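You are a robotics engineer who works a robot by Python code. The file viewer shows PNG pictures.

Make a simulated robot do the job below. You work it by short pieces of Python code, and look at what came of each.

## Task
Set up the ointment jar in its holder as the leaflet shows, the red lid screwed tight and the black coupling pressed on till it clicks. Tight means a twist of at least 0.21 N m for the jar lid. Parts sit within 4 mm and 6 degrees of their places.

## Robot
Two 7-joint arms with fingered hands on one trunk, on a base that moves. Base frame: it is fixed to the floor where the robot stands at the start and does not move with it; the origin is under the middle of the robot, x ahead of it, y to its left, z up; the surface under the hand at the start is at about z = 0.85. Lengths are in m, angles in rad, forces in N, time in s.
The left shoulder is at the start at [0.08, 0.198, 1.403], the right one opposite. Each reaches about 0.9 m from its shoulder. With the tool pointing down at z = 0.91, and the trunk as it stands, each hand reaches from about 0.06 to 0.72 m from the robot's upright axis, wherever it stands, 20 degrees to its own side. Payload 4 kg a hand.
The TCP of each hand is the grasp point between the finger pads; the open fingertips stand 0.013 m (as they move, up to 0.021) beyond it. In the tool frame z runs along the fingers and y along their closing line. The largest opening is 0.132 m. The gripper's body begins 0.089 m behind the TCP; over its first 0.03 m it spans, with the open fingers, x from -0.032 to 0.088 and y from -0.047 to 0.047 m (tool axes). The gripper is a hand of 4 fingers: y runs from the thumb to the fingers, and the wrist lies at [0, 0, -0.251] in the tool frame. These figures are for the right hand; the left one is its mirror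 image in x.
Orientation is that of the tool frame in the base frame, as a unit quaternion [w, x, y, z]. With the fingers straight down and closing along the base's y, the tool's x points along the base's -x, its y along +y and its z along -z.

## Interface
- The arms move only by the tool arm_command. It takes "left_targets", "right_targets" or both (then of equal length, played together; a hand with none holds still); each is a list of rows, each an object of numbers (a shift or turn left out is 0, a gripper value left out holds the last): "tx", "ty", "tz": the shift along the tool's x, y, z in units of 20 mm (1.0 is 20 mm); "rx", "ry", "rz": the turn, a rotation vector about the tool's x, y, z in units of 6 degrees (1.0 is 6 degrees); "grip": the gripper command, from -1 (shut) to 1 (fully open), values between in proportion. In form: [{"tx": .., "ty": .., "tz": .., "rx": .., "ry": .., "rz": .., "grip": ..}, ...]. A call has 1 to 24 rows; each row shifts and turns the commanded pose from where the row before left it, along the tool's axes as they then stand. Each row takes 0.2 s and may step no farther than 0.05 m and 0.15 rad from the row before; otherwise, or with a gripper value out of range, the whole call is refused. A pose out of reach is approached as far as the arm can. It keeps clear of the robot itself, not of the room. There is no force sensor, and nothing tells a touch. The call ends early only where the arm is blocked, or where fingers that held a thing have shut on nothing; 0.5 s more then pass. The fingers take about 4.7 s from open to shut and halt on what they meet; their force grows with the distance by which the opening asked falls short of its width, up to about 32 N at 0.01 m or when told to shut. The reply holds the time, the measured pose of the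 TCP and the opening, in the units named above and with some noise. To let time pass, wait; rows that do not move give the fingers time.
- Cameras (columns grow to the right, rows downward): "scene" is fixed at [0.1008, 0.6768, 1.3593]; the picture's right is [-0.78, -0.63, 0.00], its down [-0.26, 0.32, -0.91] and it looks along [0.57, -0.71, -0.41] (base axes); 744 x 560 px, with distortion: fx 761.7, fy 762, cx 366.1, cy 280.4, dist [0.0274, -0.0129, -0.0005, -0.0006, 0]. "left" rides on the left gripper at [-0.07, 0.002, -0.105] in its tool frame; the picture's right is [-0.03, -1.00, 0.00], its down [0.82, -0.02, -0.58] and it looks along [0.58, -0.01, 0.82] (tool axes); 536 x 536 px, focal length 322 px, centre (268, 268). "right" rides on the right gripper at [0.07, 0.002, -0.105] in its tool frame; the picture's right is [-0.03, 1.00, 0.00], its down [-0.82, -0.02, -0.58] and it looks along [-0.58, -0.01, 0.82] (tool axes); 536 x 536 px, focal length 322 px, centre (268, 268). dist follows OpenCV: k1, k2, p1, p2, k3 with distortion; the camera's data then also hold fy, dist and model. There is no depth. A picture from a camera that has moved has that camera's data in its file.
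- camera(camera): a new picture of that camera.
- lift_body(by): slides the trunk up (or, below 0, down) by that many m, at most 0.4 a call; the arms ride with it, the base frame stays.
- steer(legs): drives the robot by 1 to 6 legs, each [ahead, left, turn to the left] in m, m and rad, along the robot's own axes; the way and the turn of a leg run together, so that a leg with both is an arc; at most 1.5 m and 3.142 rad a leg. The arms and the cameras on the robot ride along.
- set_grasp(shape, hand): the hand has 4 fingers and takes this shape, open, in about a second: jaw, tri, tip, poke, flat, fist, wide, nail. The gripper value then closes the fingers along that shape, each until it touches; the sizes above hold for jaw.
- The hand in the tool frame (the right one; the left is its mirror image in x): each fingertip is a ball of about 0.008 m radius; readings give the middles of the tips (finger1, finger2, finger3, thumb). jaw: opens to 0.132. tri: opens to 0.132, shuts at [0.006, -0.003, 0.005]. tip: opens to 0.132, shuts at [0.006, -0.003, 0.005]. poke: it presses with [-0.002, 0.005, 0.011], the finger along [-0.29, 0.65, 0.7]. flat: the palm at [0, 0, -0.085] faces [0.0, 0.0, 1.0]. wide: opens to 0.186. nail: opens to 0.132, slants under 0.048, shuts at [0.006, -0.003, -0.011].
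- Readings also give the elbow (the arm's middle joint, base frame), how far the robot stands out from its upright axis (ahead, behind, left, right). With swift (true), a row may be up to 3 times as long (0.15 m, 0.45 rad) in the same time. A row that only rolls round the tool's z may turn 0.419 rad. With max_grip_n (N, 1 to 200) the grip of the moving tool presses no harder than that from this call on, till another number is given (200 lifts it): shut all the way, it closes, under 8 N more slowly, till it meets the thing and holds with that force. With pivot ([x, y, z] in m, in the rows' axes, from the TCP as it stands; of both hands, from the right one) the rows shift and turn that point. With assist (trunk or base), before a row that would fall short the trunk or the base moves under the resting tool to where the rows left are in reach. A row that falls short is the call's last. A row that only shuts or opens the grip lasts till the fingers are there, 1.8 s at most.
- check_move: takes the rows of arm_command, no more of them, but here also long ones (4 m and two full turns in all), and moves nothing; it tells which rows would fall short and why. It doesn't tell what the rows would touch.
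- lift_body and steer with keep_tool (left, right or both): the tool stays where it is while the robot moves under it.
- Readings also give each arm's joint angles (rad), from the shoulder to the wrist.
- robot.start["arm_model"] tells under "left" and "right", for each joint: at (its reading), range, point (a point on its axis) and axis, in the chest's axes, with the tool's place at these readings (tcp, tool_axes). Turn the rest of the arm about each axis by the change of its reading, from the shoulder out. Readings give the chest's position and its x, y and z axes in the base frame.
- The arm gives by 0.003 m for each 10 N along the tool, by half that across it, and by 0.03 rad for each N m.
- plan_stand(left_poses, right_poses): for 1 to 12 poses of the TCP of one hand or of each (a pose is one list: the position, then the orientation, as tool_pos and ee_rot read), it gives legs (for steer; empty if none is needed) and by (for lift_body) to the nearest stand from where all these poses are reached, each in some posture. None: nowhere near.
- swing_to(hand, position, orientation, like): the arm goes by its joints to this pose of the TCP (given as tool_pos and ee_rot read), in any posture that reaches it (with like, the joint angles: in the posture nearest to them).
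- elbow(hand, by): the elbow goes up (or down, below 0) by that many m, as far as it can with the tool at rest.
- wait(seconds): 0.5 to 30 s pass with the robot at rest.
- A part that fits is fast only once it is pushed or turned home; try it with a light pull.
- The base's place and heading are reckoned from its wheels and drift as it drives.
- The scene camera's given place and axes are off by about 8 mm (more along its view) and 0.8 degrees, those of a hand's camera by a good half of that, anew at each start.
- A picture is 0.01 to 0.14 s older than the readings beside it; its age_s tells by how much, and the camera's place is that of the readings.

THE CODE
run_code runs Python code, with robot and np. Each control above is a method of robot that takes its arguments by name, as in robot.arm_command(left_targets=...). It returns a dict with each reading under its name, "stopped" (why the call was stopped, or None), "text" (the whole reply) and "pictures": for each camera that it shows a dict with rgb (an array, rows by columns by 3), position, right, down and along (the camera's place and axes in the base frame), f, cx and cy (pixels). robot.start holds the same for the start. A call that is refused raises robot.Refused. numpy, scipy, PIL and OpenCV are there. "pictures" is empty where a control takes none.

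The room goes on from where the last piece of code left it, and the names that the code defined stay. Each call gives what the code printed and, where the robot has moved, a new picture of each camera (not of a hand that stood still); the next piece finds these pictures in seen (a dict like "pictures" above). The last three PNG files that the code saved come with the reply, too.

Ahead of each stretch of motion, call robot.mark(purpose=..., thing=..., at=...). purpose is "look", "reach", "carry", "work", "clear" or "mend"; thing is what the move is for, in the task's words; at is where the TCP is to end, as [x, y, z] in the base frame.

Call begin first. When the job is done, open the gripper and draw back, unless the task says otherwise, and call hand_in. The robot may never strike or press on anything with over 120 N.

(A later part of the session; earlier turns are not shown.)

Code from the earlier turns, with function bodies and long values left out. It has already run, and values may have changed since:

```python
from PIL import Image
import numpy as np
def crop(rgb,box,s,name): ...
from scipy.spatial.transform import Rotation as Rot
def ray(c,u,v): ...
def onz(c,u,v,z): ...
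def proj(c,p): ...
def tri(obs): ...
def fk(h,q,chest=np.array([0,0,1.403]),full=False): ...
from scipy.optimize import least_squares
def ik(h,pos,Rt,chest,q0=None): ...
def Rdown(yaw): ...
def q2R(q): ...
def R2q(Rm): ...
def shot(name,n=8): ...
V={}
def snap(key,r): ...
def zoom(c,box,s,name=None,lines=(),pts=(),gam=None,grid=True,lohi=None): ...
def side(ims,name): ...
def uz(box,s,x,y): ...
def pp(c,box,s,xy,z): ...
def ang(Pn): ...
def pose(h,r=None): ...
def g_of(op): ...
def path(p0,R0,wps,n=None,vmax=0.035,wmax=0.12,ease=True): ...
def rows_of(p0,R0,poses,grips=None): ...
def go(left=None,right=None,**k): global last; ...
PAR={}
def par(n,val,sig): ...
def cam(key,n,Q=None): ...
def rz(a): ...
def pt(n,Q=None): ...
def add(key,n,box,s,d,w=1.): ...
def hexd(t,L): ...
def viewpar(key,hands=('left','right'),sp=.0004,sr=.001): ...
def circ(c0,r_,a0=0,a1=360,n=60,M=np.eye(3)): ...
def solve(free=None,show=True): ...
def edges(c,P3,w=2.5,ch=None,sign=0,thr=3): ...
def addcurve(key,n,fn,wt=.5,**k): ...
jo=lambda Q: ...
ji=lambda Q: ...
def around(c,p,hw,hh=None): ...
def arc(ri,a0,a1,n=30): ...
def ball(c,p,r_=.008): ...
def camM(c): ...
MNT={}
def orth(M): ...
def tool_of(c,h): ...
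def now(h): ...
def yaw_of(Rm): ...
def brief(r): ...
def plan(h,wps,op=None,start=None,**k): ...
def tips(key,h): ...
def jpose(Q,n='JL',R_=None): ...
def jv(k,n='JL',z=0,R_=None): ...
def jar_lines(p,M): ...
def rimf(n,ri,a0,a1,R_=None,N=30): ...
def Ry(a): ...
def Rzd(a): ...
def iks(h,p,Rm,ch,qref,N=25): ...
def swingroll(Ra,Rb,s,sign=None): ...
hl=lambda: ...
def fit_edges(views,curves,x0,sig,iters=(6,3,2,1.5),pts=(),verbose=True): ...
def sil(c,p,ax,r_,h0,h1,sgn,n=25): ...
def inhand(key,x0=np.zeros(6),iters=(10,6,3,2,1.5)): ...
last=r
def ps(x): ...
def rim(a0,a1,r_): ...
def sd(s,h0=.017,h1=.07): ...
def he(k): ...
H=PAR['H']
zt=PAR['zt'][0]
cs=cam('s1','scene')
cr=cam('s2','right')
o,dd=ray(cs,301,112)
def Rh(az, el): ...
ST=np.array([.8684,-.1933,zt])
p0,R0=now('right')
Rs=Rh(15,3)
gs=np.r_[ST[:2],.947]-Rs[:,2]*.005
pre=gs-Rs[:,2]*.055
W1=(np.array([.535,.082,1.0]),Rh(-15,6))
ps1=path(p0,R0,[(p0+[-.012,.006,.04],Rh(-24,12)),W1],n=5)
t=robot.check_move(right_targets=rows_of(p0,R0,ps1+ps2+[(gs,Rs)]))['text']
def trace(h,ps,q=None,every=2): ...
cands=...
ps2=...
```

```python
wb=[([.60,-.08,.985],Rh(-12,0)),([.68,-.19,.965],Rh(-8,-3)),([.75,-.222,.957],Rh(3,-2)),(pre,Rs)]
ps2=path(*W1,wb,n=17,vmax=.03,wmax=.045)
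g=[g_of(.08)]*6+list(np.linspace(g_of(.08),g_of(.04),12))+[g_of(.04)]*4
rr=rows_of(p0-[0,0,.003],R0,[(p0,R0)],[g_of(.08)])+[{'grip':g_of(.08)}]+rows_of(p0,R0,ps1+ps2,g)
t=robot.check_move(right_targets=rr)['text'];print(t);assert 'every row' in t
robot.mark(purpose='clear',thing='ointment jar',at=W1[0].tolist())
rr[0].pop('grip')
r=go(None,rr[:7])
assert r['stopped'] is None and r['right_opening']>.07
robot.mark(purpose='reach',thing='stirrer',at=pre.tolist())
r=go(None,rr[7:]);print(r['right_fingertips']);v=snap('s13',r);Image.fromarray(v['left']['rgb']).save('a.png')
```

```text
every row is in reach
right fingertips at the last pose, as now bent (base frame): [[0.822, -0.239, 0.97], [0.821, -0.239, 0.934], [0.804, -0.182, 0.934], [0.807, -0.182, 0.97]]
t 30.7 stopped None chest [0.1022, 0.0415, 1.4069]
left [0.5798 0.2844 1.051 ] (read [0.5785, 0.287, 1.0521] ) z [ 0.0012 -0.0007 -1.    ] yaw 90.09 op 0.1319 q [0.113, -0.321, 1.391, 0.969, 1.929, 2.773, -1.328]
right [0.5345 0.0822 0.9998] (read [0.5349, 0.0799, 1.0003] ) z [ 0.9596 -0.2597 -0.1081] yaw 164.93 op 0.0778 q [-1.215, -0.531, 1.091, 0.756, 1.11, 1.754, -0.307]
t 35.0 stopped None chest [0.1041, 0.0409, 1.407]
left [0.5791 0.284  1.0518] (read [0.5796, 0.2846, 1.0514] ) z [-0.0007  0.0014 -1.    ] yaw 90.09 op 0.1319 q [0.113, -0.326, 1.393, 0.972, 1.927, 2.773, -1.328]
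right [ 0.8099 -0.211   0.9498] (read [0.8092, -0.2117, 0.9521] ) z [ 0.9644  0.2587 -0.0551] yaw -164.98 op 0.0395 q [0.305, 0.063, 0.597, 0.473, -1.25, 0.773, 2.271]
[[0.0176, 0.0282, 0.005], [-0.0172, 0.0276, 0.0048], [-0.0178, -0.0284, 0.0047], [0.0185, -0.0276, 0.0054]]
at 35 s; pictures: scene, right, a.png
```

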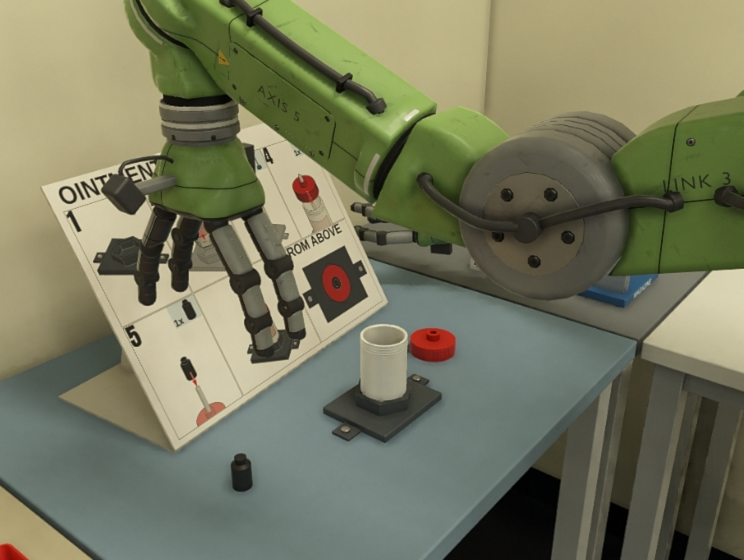

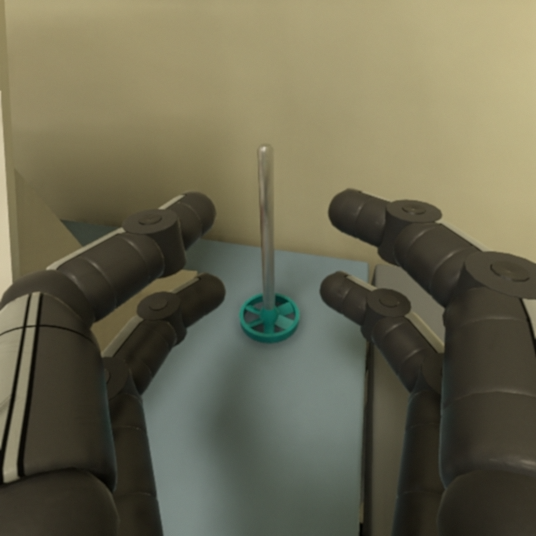

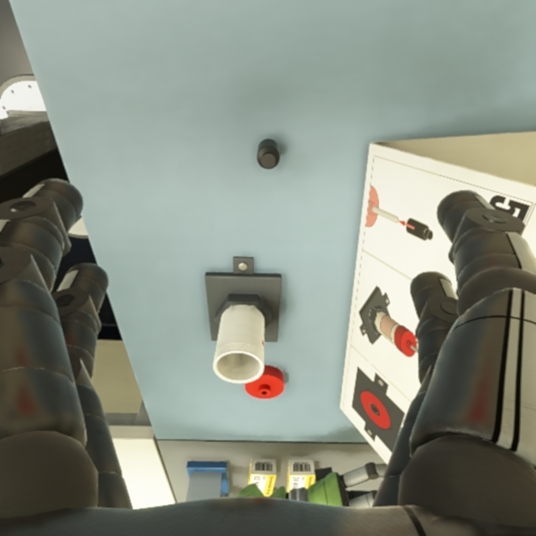

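```python
def toolcam(c,h,e):
    d=dict(c);p,M=MNT[h];d['position']=p+M@e[:3];d['right'],d['down'],d['along']=(M@Rot.from_rotvec(e[3:6]).as_matrix()).T;return d
def ballarc(c,p,r_,a0,a1,n=14):
    d=p-c['position'];D=np.linalg.norm(d);d/=D;a=np.array([0,-np.sign(p[1]),0.]);a-=d*(a@d);a/=np.linalg.norm(a);b=np.cross(d,a)
    if b[2]<0:b=-b
    return circ(p-d*r_**2/D,r_*np.sqrt(1-(r_/D)**2),a0,a1,n,np.array([a,b,d]).T)
keys=['s1','s2','s6','s13']
x=np.r_[PAR['c_right'],.0072,0]
def tp_(k,x): 
    T=np.array(V[k]['r']['right_fingertips']);T[:,2]=.005+x[7];T[:,0]=np.sign(T[:,0])*.018;T[:,1]=np.sign(T[:,1])*np.abs(T[:,1]).mean();return T
for w in(6,4,2.5):
    D=[]
    for k in keys:
        c=toolcam(V[k]['right'],'right',x)
        for i,p in enumerate(tp_(k,x)): D.append((k,i)+edges(c,ballarc(c,p,x[6],-25,100),w=w,thr=8))
    def f(y):
        c=toolcam(V['s1']['right'],'right',y)
        return np.concatenate([((proj(c,ballarc(c,tp_(k,y)[i],y[6],-25,100)[idx])-uv)*nr).sum(1)*.5 for k,i,idx,uv,nr in D if len(idx)]+[(y[3:6]-PAR['c_right'][3:])/.003,y[:3]/.004,[y[7]/.001]])
    s=least_squares(f,x,loss='cauchy',x_scale=.001);x=s.x
print(x,np.sqrt(np.diag(np.linalg.inv(s.jac.T@s.jac))),np.median(np.abs(s.fun))*2,PAR['c_right']);xf=x.copy()
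c=toolcam(V['s13']['right'],'right',x)
zoom(c,(160,130,380,355),5,'a.png',lines=[ballarc(c,p,x[6],0,360,40) for p in tp_('s13',x)],pts=np.concatenate([d[3] for d in D if d[0]=='s13']),gam=.8)
for e in(x,PAR['c_right']): print(proj(toolcam(V['s13']['right'],'right',e),[[.018,0,.005],[-.018,0,.005]]))
side([zoom(c,(230,280,310,355),10),zoom(c,(245,135,290,210),10)],'b.png')
cs=cam('s13','scene');cl=cam('s13','left')
side([zoom(cs,(335,180,435,260),8,lines=[ball(cs,p,.0072) for p in tips('s13','right')],gam=.7),zoom(cl,(320,445,400,515),8,lines=[ball(cl,p,.0072) for p in tips('s13','right')],gam=.7)],'c.png')
```

```text
[-0.002   0.0002  0.0036  0.0095  0.0007 -0.0054  0.0077 -0.0001] [0.0004 0.0012 0.0009 0.008  0.0027 0.0016 0.0002 0.001 ] 0.5788289635340123 [-0.0017 -0.0013  0.0039 -0.0034  0.0008 -0.0047]
[[271.1418 212.2008]
 [272.4088 290.3185]]
[[270.3058 212.0049]
 [271.7371 289.7857]]
at 35 s; pictures: a.png, b.png, c.png
```

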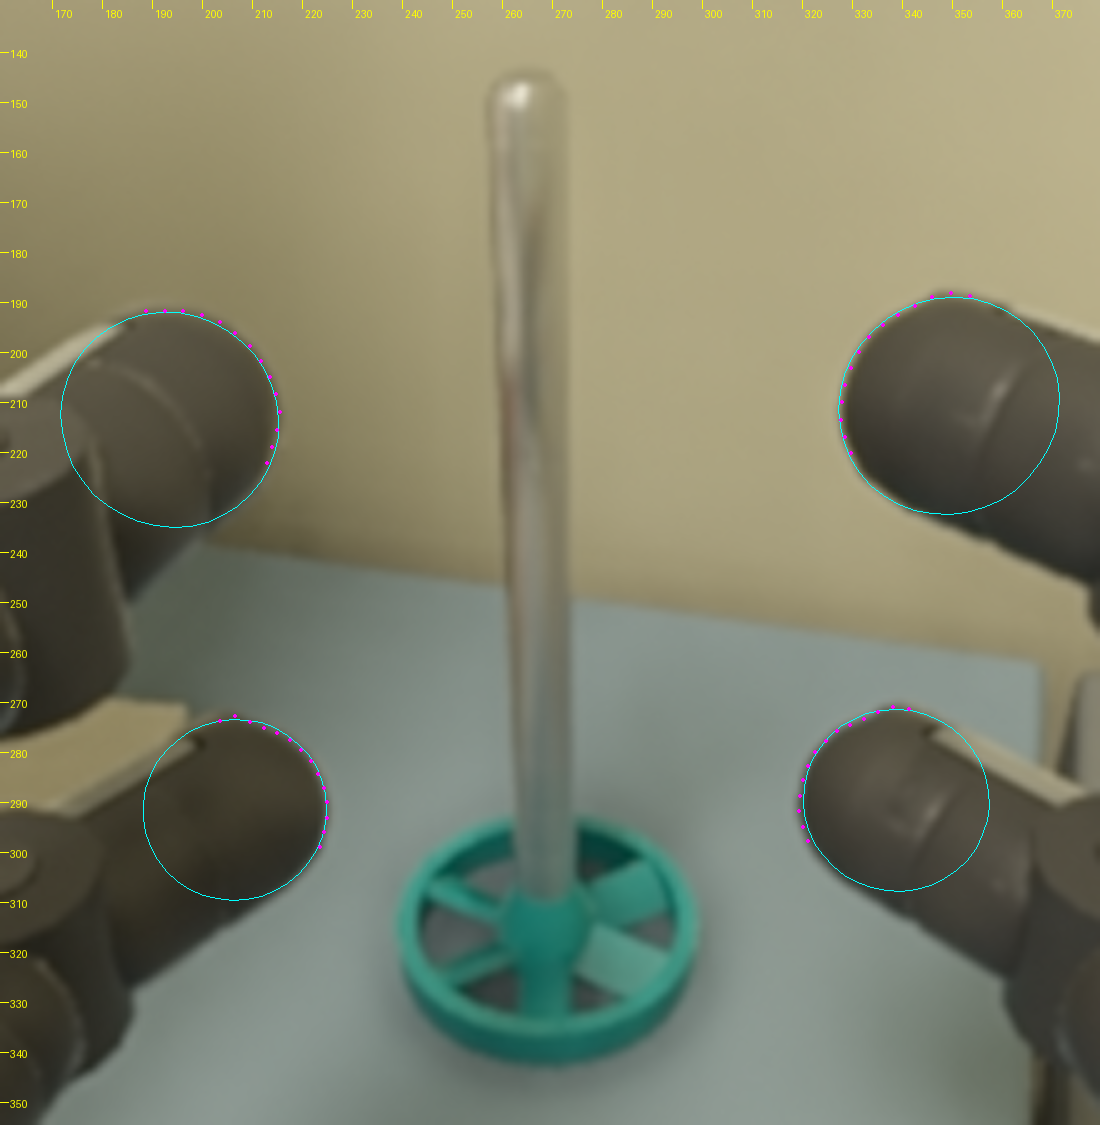

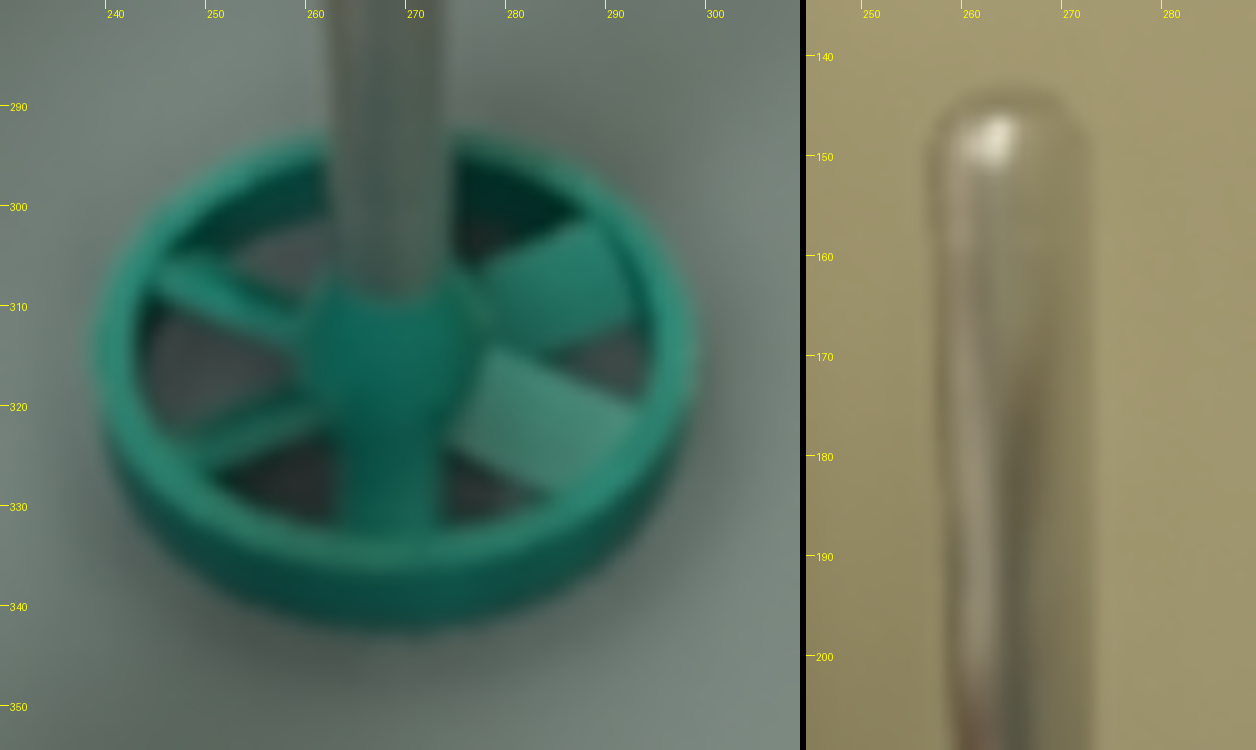

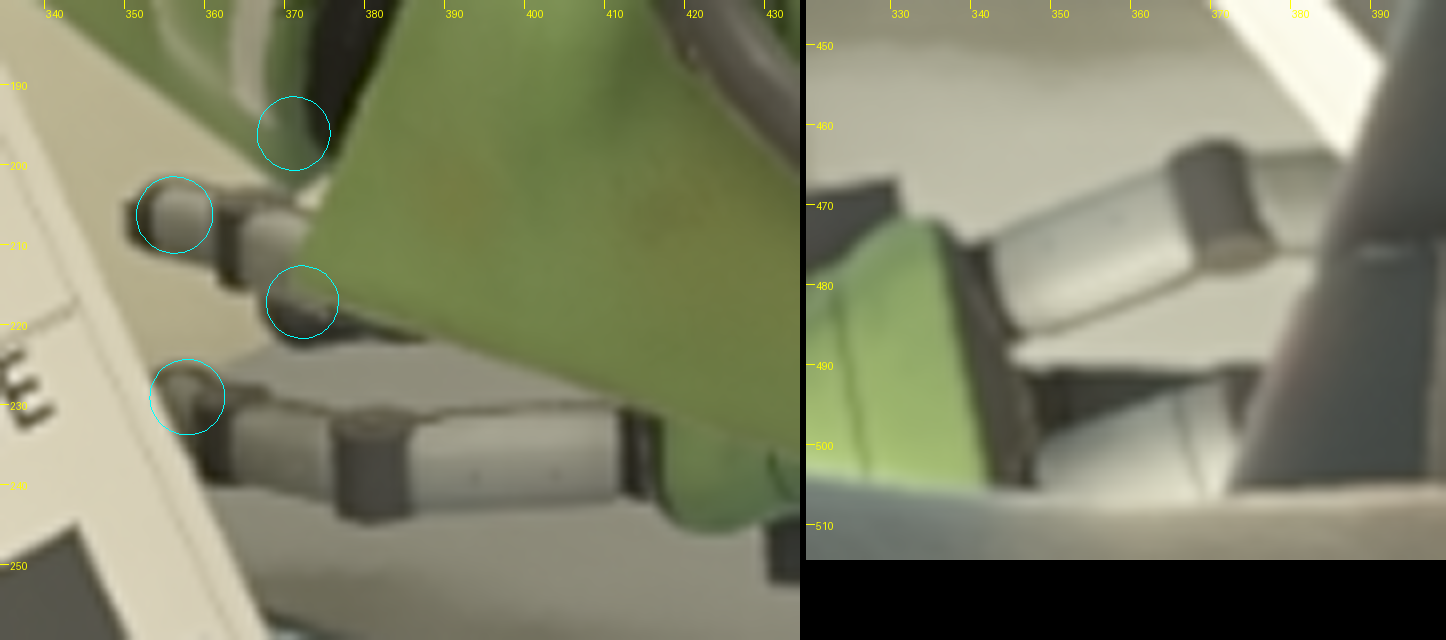

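```python
GR=(-1,.6,.4)
def fit_st(key,x0):
    c=cam(key,'right');Z=np.array([0,0,1.])
    far=lambda a0,a1:(lambda x,c:circ([x[0],x[1],zt+x[3]],x[2],a0,a1,14))
    near=lambda x,c:circ([x[0],x[1],zt],x[2],125,265,25)
    ntop=lambda x,c:circ([x[0],x[1],zt+x[3]],x[2],140,250,20)
    sh=lambda s:(lambda x,c:sil(c,np.array([x[0],x[1],zt]),Z,x[4],.03,.115,s))
    x,E=fit_edges([c],[(0,far(35,100),{}),(0,far(-70,-5),{}),(0,near,{}),(0,ntop,{'wmax':2.5}),(0,sh(1),{'wt':.5}),(0,sh(-1),{'wt':.5})],x0,[.005,.005,.002,.002,.001],(3,2,1.5))
    return x,zoom(c,(200,120,340,400),3.5,lines=[circ([x[0],x[1],zt],x[2]),circ([x[0],x[1],zt+x[3]],x[2])],pts=E[0])
c=cam('s13','right');g0=onz(c,268.8,314,zt+.006);print(g0)
xs,im=fit_st('s13',[g0[0],g0[1],.021,.006,.004]);im.save('a.png')
o,dd=ray(c,265,146);print('top',o+dd*(xs[0]-o[0])/dd[0])
p0,R0=now('right');print('in tool',R0.T@(np.array([xs[0],xs[1],.947])-p0))
```

```text
[ 0.8675 -0.1929  0.8568]
fit [ 0.8669 -0.1932  0.02    0.0064  0.0039] sd [0.0002 0.0001 0.0001 0.0003 0.0001] med res 0.12 [10, 12, 25, 20, 25, 24]
top [ 0.8669 -0.1934  0.9735]
in tool [ 0.0005 -0.0025  0.0597]
at 35 s; pictures: a.png
```

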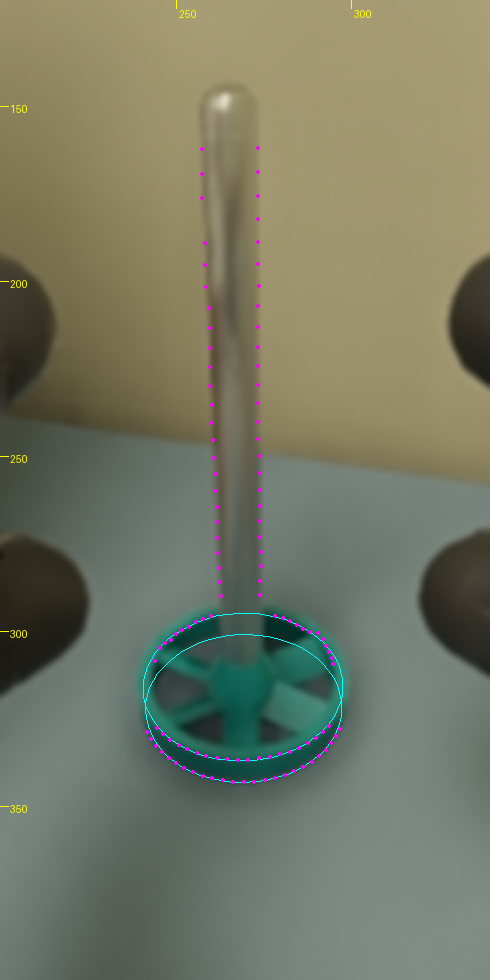

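```python
def fit_st(key,x0):
    c=cam(key,'right');Z=np.array([0,0,1.])
    far=lambda a0,a1:(lambda x,c:circ([x[0],x[1],zt+x[3]],x[2],a0,a1,14))
    near=lambda x,c:circ([x[0],x[1],zt],x[2],125,265,25)
    ntop=lambda x,c:circ([x[0],x[1],zt+x[3]],x[2],140,250,20)
    sh=lambda s:(lambda x,c:sil(c,np.array([x[0],x[1],zt]),Z,x[4],.03,.115,s))
    x,E=fit_edges([c],[(0,far(35,100),{'ch':GR}),(0,far(-70,-5),{'ch':GR}),(0,near,{}),(0,ntop,{'wmax':2.5}),(0,sh(1),{'wt':.5}),(0,sh(-1),{'wt':.5})],x0,[.005,.005,.002,.002,.001],(3,2,1.5))
    return x,zoom(c,(190,130,350,420),3.5,lines=[circ([x[0],x[1],zt],x[2]),circ([x[0],x[1],zt+x[3]],x[2])],pts=E[0])
xs,im=fit_st('s13',[g0[0],g0[1],.021,.006,.004])
Rs=Rh(15,1.5);gs=np.array([xs[0],xs[1],.947])-Rs[:,2]*.005
rr=plan('right',[(gs,Rs)],n=5,op=(.04,.022))
t=robot.check_move(right_targets=rr)['text'];print(t);assert 'every row' in t
robot.mark(purpose='reach',thing='stirrer',at=gs.tolist())
r=go(None,rr);print(gs,r['right_fingertips']);v=snap('s14',r)
xs2,im=fit_st('s14',xs);im.save('a.png')
p0,R0=now('right');print('in tool',[R0.T@(np.array([xs2[0],xs2[1],z])-p0) for z in(.929,.965)])
```

```text
fit [ 0.8683 -0.1927  0.0212  0.0064  0.0039] sd [0.0002 0.0001 0.0001 0.0002 0.0001] med res 0.10 [14, 14, 25, 20, 25, 25]
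every row is in reach
right fingertips at the last pose, as now bent (base frame): [[0.875, -0.22, 0.967], [0.874, -0.22, 0.931], [0.86, -0.166, 0.931], [0.861, -0.166, 0.968]]
t 36.5 stopped None chest [0.1034, 0.0418, 1.4027]
left [0.5792 0.284  1.0519] (read [0.5796, 0.2847, 1.0515] ) z [-0.0003  0.0014 -1.    ] yaw 90.09 op 0.1319 q [0.115, -0.332, 1.414, 0.96, 1.918, 2.784, -1.337]
right [ 0.8628 -0.1925  0.9479] (read [0.8625, -0.1941, 0.9486] ) z [ 0.9649  0.2606 -0.0325] yaw -164.89 op 0.0227 q [0.232, 0.429, 0.298, 0.29, -1.037, 0.813, 2.032]
[ 0.8635 -0.194   0.9471] [[0.018, 0.0176, 0.0048], [-0.0181, 0.0192, 0.0056], [-0.0181, -0.0191, 0.0049], [0.0186, -0.0189, 0.0045]]
fit [ 0.8686 -0.192   0.0213  0.0064  0.0038] sd [0.0001 0.0001 0.0001 0.0002 0.0001] med res 0.10 [14, 14, 21, 20, 20, 24]
in tool [array([-0.0187,  0.0011,  0.0063]), array([0.0172, 0.0011, 0.0051])]
at 36 s; pictures: scene, right, a.png
```

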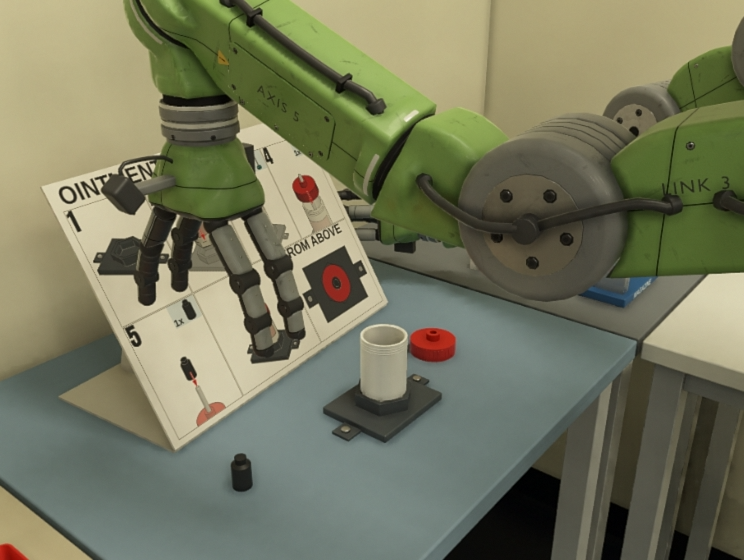

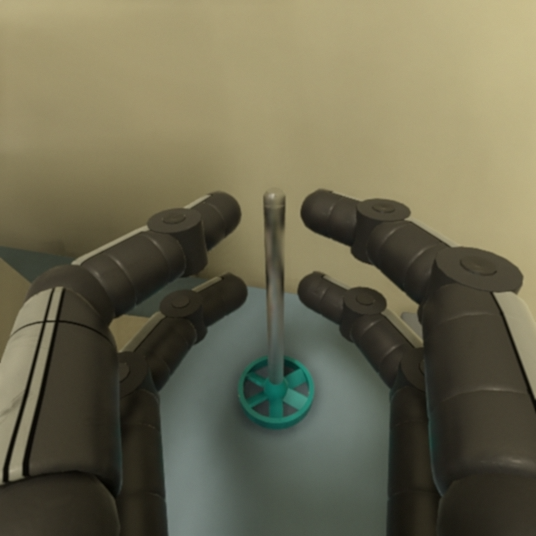

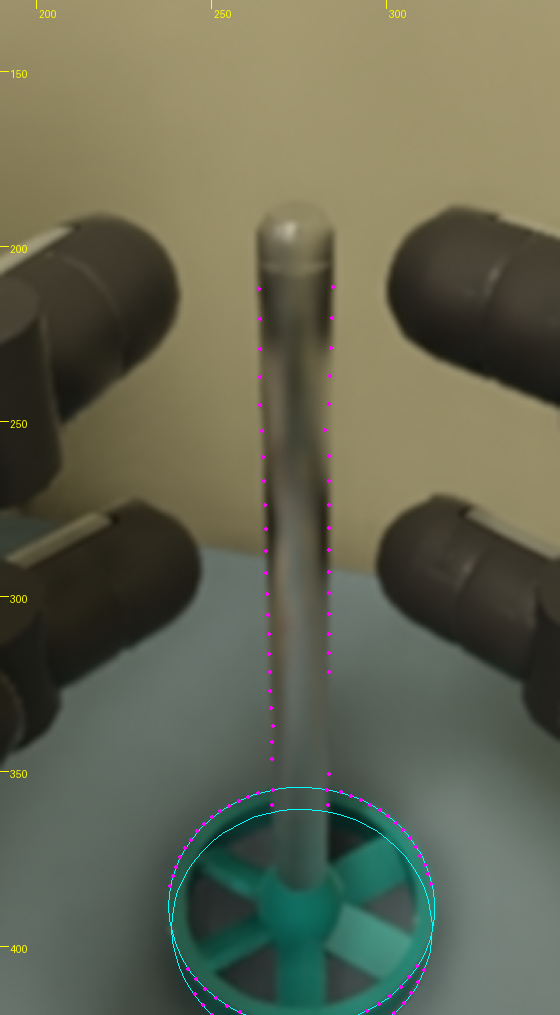

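```python
r=go(None,[{'ty':.05,'tz':.05,'grip':g_of(.016)},{'grip':-1}],max_grip_n=14);print(r['right_fingertips']);v=snap('s15',r)
xs3,im=fit_st('s15',xs2);side([zoom(V['s14']['right'],(190,160,350,440),4),zoom(v['right'],(190,160,350,440),4)],'a.png')
```

```text
t 38.4 stopped None chest [0.103, 0.0418, 1.4027]
left [0.579  0.284  1.0519] (read [0.5794, 0.2847, 1.0515] ) z [-0.0003  0.0013 -1.    ] yaw 90.09 op 0.1319 q [0.113, -0.33, 1.414, 0.96, 1.918, 2.784, -1.337]
right [ 0.8648 -0.1948  0.9498] (read [0.8636, -0.1936, 0.9494] ) z [ 0.9656  0.2587 -0.0273] yaw -165.00 op 0.006 q [0.234, 0.466, 0.255, 0.284, -1.028, 0.829, 2.011]
[[0.0172, 0.0084, 0.0042], [-0.018, 0.0096, 0.0037], [-0.0179, -0.0091, 0.0038], [0.0194, -0.0093, 0.0043]]
fit [ 0.868  -0.1938  0.0215  0.0064  0.004 ] sd [0.0001 0.0001 0.0001 0.0002 0.0001] med res 0.10 [14, 14, 24, 20, 16, 19]
at 38 s; pictures: scene, right, a.png
```

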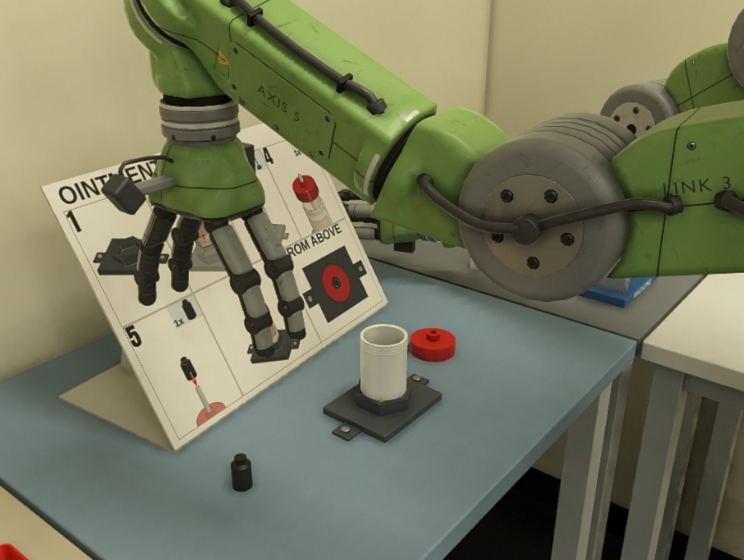

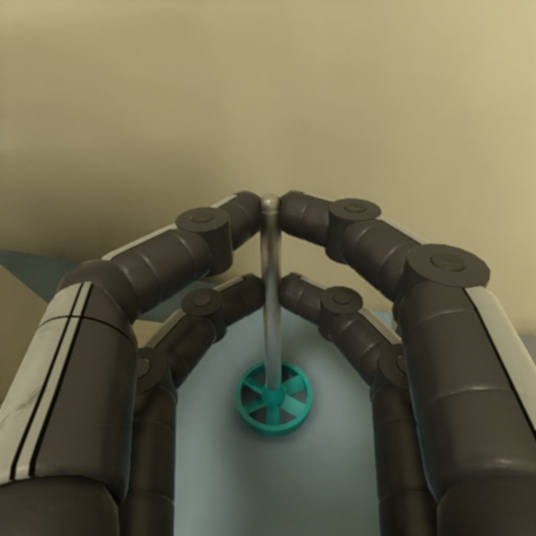

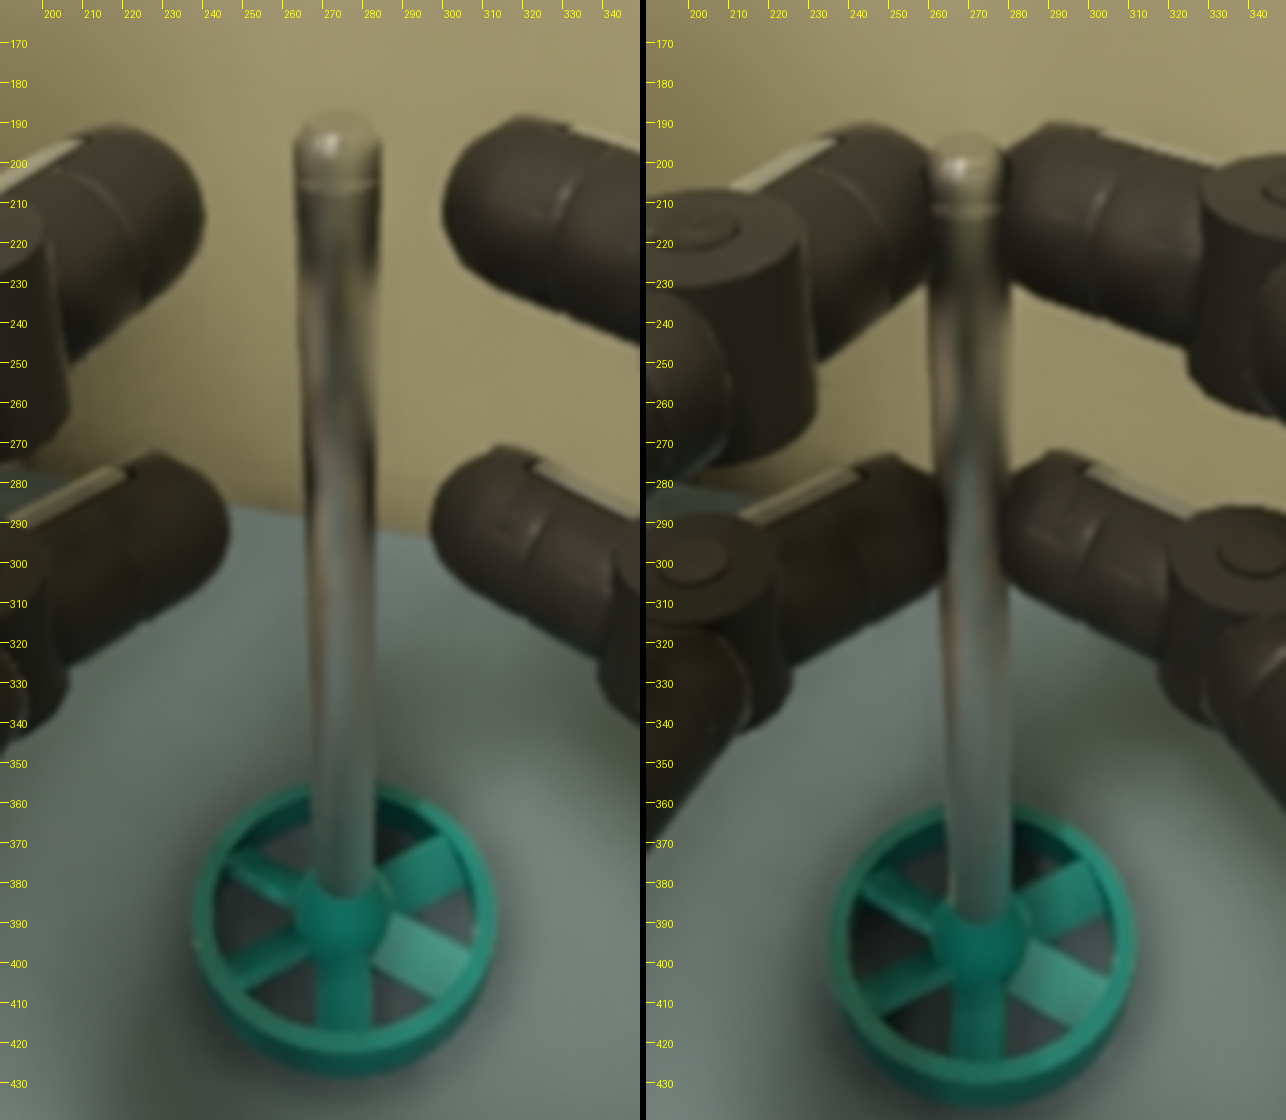

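```python
p0,R0=now('right')
st_t=R0.T@(np.array([xs3[0],xs3[1],zt])-p0);st_ax=R0.T@np.array([0,0,1.]);print(st_t,st_ax)
Rj=Rzd(-27)@R0;ov=np.array([H[0],H[1],.953])-Rj@st_t;print(ov,Rj[:,2])
wps=[(p0+[-.012,-.003,.016],R0),([.80,-.212,.972],Rh(13,0)),([.745,-.22,.975],Rh(3,-4)),([.68,-.19,.983],Rh(-8,-6)),([.60,-.07,1.035],Rh(-12,-2)),(ov+[.006,-.04,.012],Rj),(ov,Rj)]
psA=path(p0,R0,wps,n=24,vmax=.027,wmax=.05)
trace('right',psA);rrA=rows_of(p0,R0,psA)
t=robot.check_move(right_targets=rrA)['text'];print(t);assert 'every row' in t
robot.mark(purpose='carry',thing='stirrer',at=ov.tolist())
r=go(None,rrA[:4]);print(r['right_fingertips']);v=snap('s16',r)
side([zoom(V['s15']['right'],(190,160,350,440),4),zoom(v['right'],(190,160,350,440),4)],'a.png')
```

```text
[-0.0988 -0.0002  0.006 ] [ 0.9996  0.0009 -0.0273]
[0.5545 0.0762 1.0519] [ 0.9778 -0.2079 -0.0273]
   1 [ 0.8583 -0.1964  0.9611] [ 0.24  0.33  0.42  0.31 -1.08  0.78  2.1 ] 0.0
   3 [ 0.8129 -0.209   0.9712] [ 0.28  0.01  0.7   0.44 -1.15  0.76  2.21] 0.0
   5 [ 0.7773 -0.2164  0.9733] [ 0.28 -0.18  0.77  0.57 -1.04  0.71  2.15] 0.0
   7 [ 0.7511 -0.2199  0.9746] [ 0.25 -0.29  0.76  0.7  -0.81  0.64  2.  ] 0.0
   9 [ 0.7195 -0.2137  0.9772] [ 0.18 -0.42  0.75  0.85 -0.48  0.57  1.74] 0.0
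   11 [ 0.6865 -0.1946  0.9817] [ 0.04 -0.55  0.8   0.93  0.03  0.58  1.26] 0.0
   13 [ 0.6564 -0.1664  0.9927] [-0.13 -0.72  0.94  0.96  0.4   0.64  0.89] 0.0
   15 [ 0.6277 -0.123   1.0131] [-0.38 -0.89  1.12  0.97  0.75  0.81  0.48] 0.0
   17 [ 0.6027 -0.0756  1.033 ] [-0.65 -0.97  1.25  0.97  0.96  1.07  0.16] 0.0
   19 [ 0.5817 -0.0296  1.0497] [-0.86 -0.98  1.32  0.96  1.06  1.29 -0.05] 0.0
   21 [0.5646 0.0191 1.0627] [-1.03 -0.91  1.37  0.91  1.09  1.47 -0.21] 0.0
   23 [0.5558 0.0649 1.0568] [-1.13 -0.74  1.33  0.79  1.08  1.6  -0.28] 0.0
   24 [0.5545 0.0762 1.0519] [-1.15 -0.69  1.3   0.75  1.07  1.63 -0.28] 0.0
every row is in reach
right fingertips at the last pose, as now bent (base frame): [[0.556, 0.068, 1.068], [0.555, 0.067, 1.032], [0.559, 0.084, 1.032], [0.56, 0.084, 1.069]]
t 39.6 stopped None chest [0.1015, 0.042, 1.4039]
left [0.5786 0.2842 1.0519] (read [0.5791, 0.2849, 1.0515] ) z [-0.0007  0.001  -1.    ] yaw 90.09 op 0.1319 q [0.113, -0.326, 1.41, 0.956, 1.92, 2.782, -1.337]
right [ 0.7909 -0.213   0.9707] (read [0.79, -0.2132, 0.9722] ) z [0.9784 0.2066 0.004 ] yaw -168.08 op 0.006 q [0.293, -0.113, 0.794, 0.471, -1.119, 0.749, 2.19]
[[0.0172, 0.0084, 0.0042], [-0.018, 0.0096, 0.0037], [-0.0179, -0.0091, 0.0038], [0.0194, -0.0093, 0.0043]]
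at 40 s; pictures: scene, right, a.png
```

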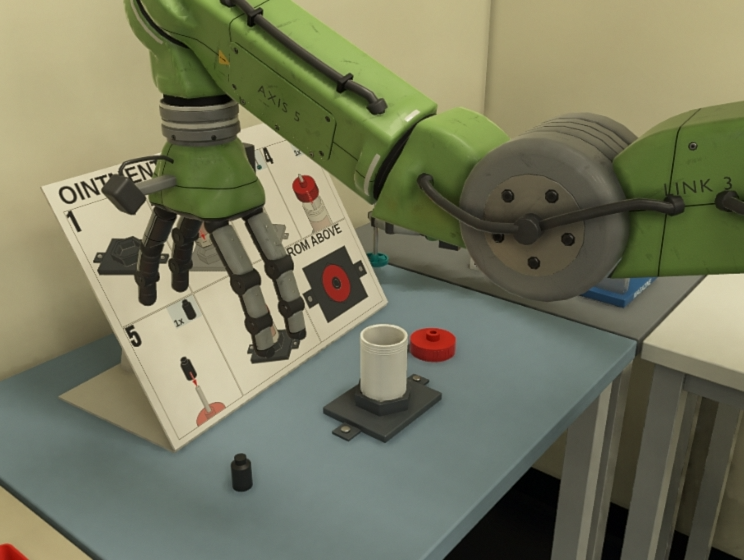

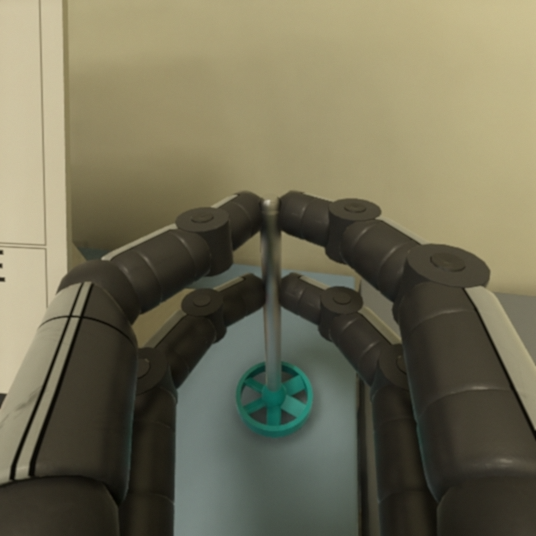

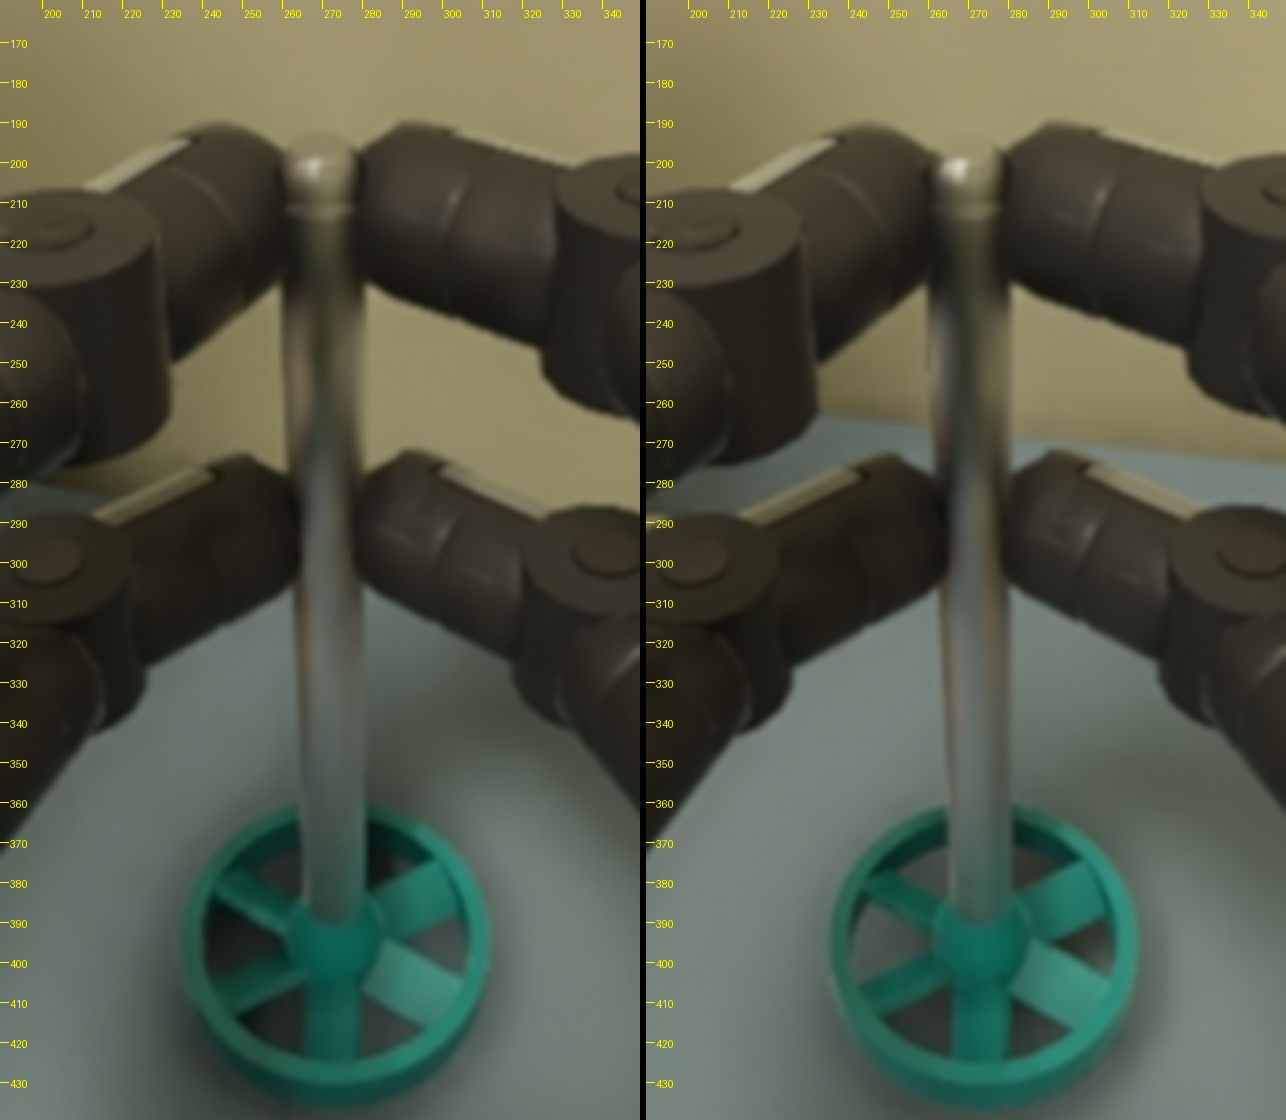

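```python
r=go(None,rrA[4:]);v=snap('s17',r)
p0,R0=now('right');pd=p0+R0@st_t;print(pd,R0@st_ax)
views=[cam('s17',n) for n in('right','left','scene')]
ln=[circ(pd,.0213),circ(pd+[0,0,.0064],.0213),circ([H[0],H[1],.943],.0262)]
zoom(views[0],(170,320,400,536),5,'a.png',gam=.8)
side([zoom(views[0],(200,330,350,480),4,lines=ln)]+[zoom(c,around(c,pd,40,50),6,lines=ln) for c in views[1:]],'b.png')
```

```text
t 44.7 stopped None chest [0.102, 0.0421, 1.4042]
left [0.579  0.285  1.0501] (read [0.5792, 0.2857, 1.0517] ) z [-0.0003 -0.0005 -1.    ] yaw 90.19 op 0.1319 q [0.113, -0.325, 1.408, 0.956, 1.92, 2.782, -1.335]
right [0.5542 0.0771 1.0505] (read [0.5529, 0.077, 1.0511] ) z [ 0.9775 -0.2095 -0.0236] yaw 167.91 op 0.006 q [-1.154, -0.656, 1.22, 0.824, 1.068, 1.634, -0.312]
[0.5578 0.0759 0.9516] [-0.0026  0.0055  1.    ]
at 45 s; pictures: scene, right, a.png, b.png
```

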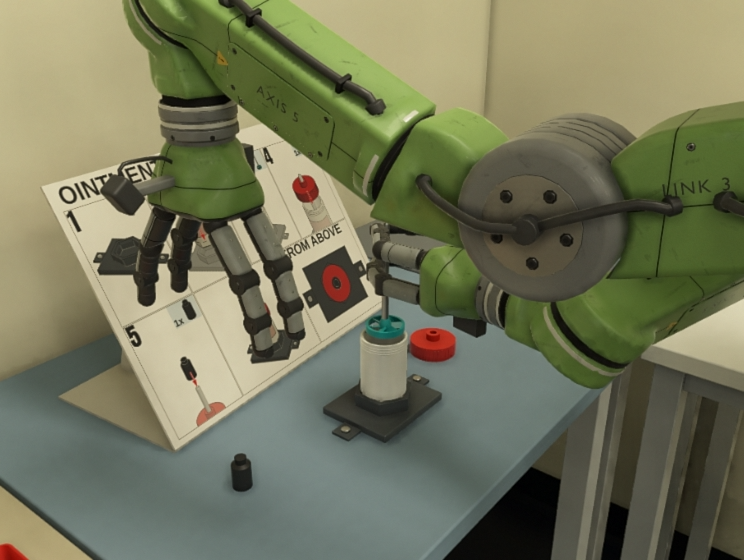

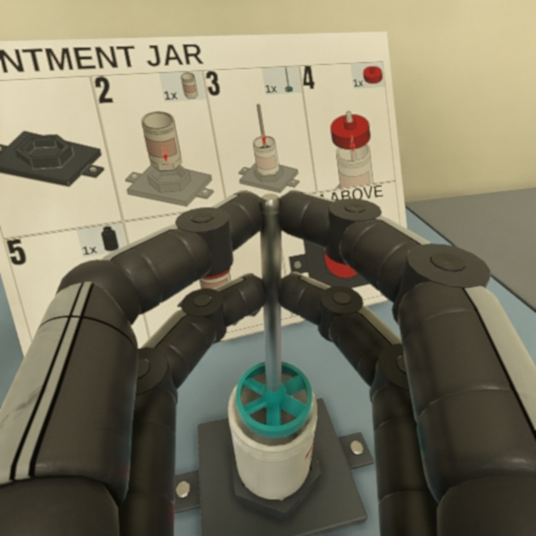

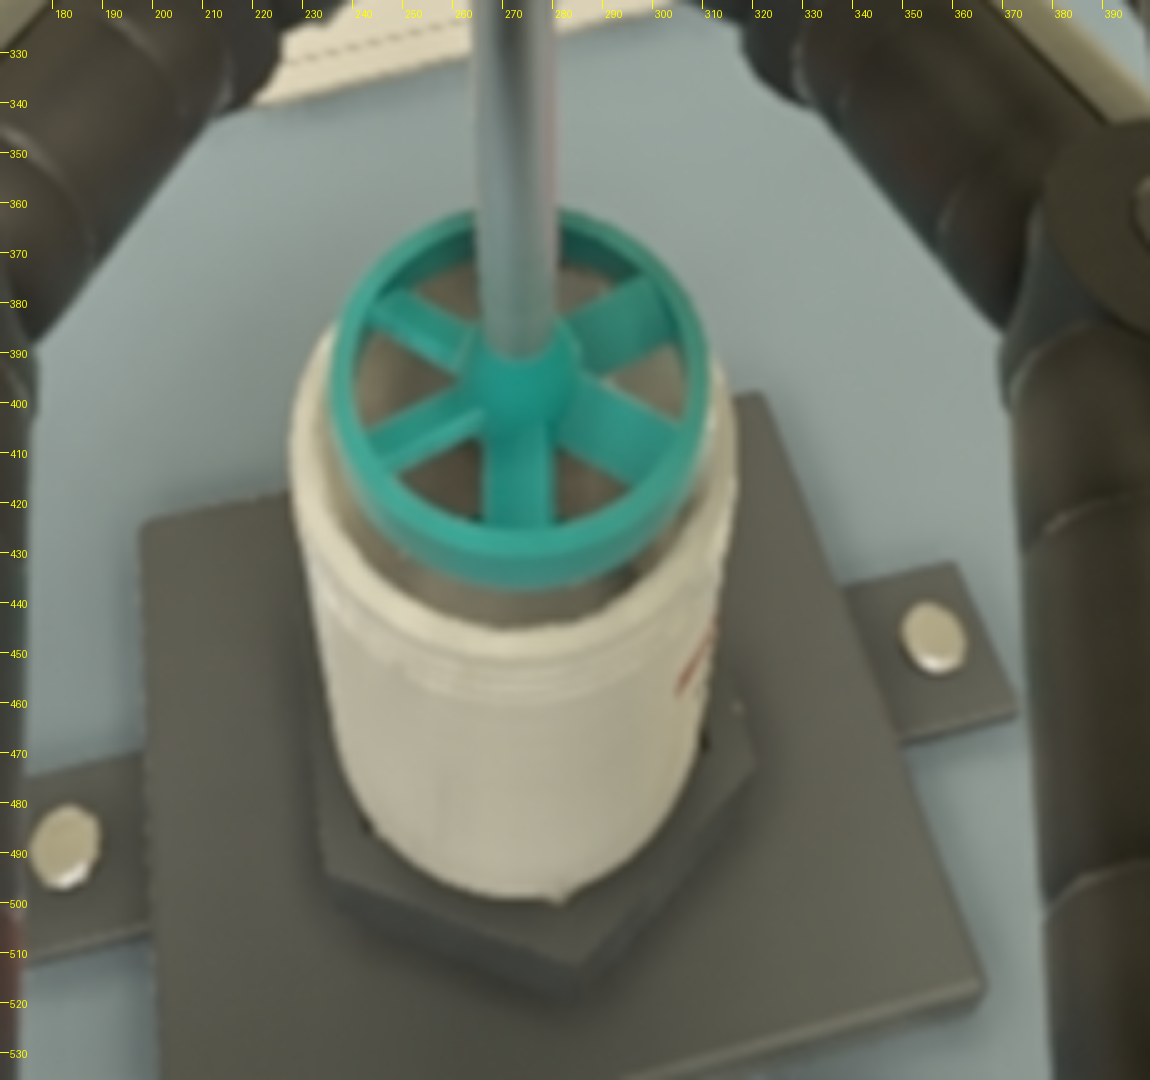

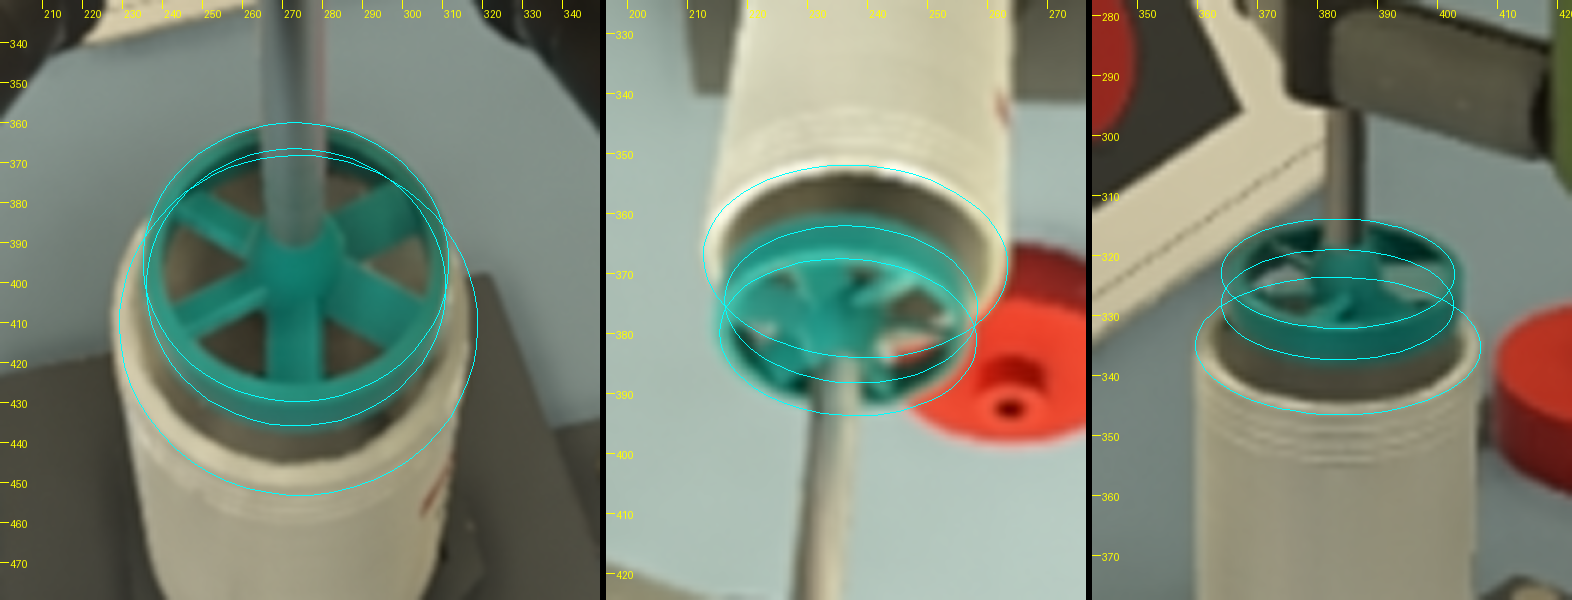

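```python
c=cam('s2','right');J=PAR['J']
zs=np.linspace(.85,.89,81);zf=zs[np.argmin([abs(np.linalg.norm(onz(c,272,193,z)[:2]-J[:2])-.023) for z in zs])]
depth=zt+PAR['Jd'][3]-zf;floor=.943-depth;print('floor',zf-zt,floor);assert .868<floor<.885
p0,R0=now('right');dx=np.array([.0012,.0004,0]);D=min(.9503-floor,.076)
ps_=[(p0+dx+[0,0,-z],R0) for z in(.003,.008,.015,.028,.044,.060,D-.005,D)]
robot.mark(purpose='carry',thing='stirrer',at=ps_[-1][0].tolist())
r=go(None,rows_of(p0,R0,ps_));print(r['right_fingertips']);v=snap('s18',r)
views=[cam('s18',n) for n in('right','left','scene')]
side([zoom(views[0],(170,170,380,400),3)]+[zoom(c,around(c,[H[0],H[1],.965],45,55),6) for c in views[1:]],'b.png')
```

```text
floor 0.018152210988690798 0.8784190132755982
t 46.8 stopped None chest [0.1018, 0.0421, 1.4042]
left [0.5788 0.2849 1.0501] (read [0.579, 0.2856, 1.0517] ) z [-0.0003 -0.0005 -1.    ] yaw 90.19 op 0.1319 q [0.113, -0.325, 1.408, 0.956, 1.92, 2.782, -1.335]
right [0.5553 0.0767 0.9783] (read [0.5544, 0.0765, 0.9784] ) z [ 0.9774 -0.21   -0.0244] yaw 167.88 op 0.0061 q [-1.148, -0.469, 1.007, 0.668, 1.026, 1.635, -0.127]
[[0.0172, 0.0084, 0.0042], [-0.018, 0.0096, 0.0037], [-0.0179, -0.0091, 0.0038], [0.0194, -0.0093, 0.0043]]
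at 47 s; pictures: scene, right, b.png
```

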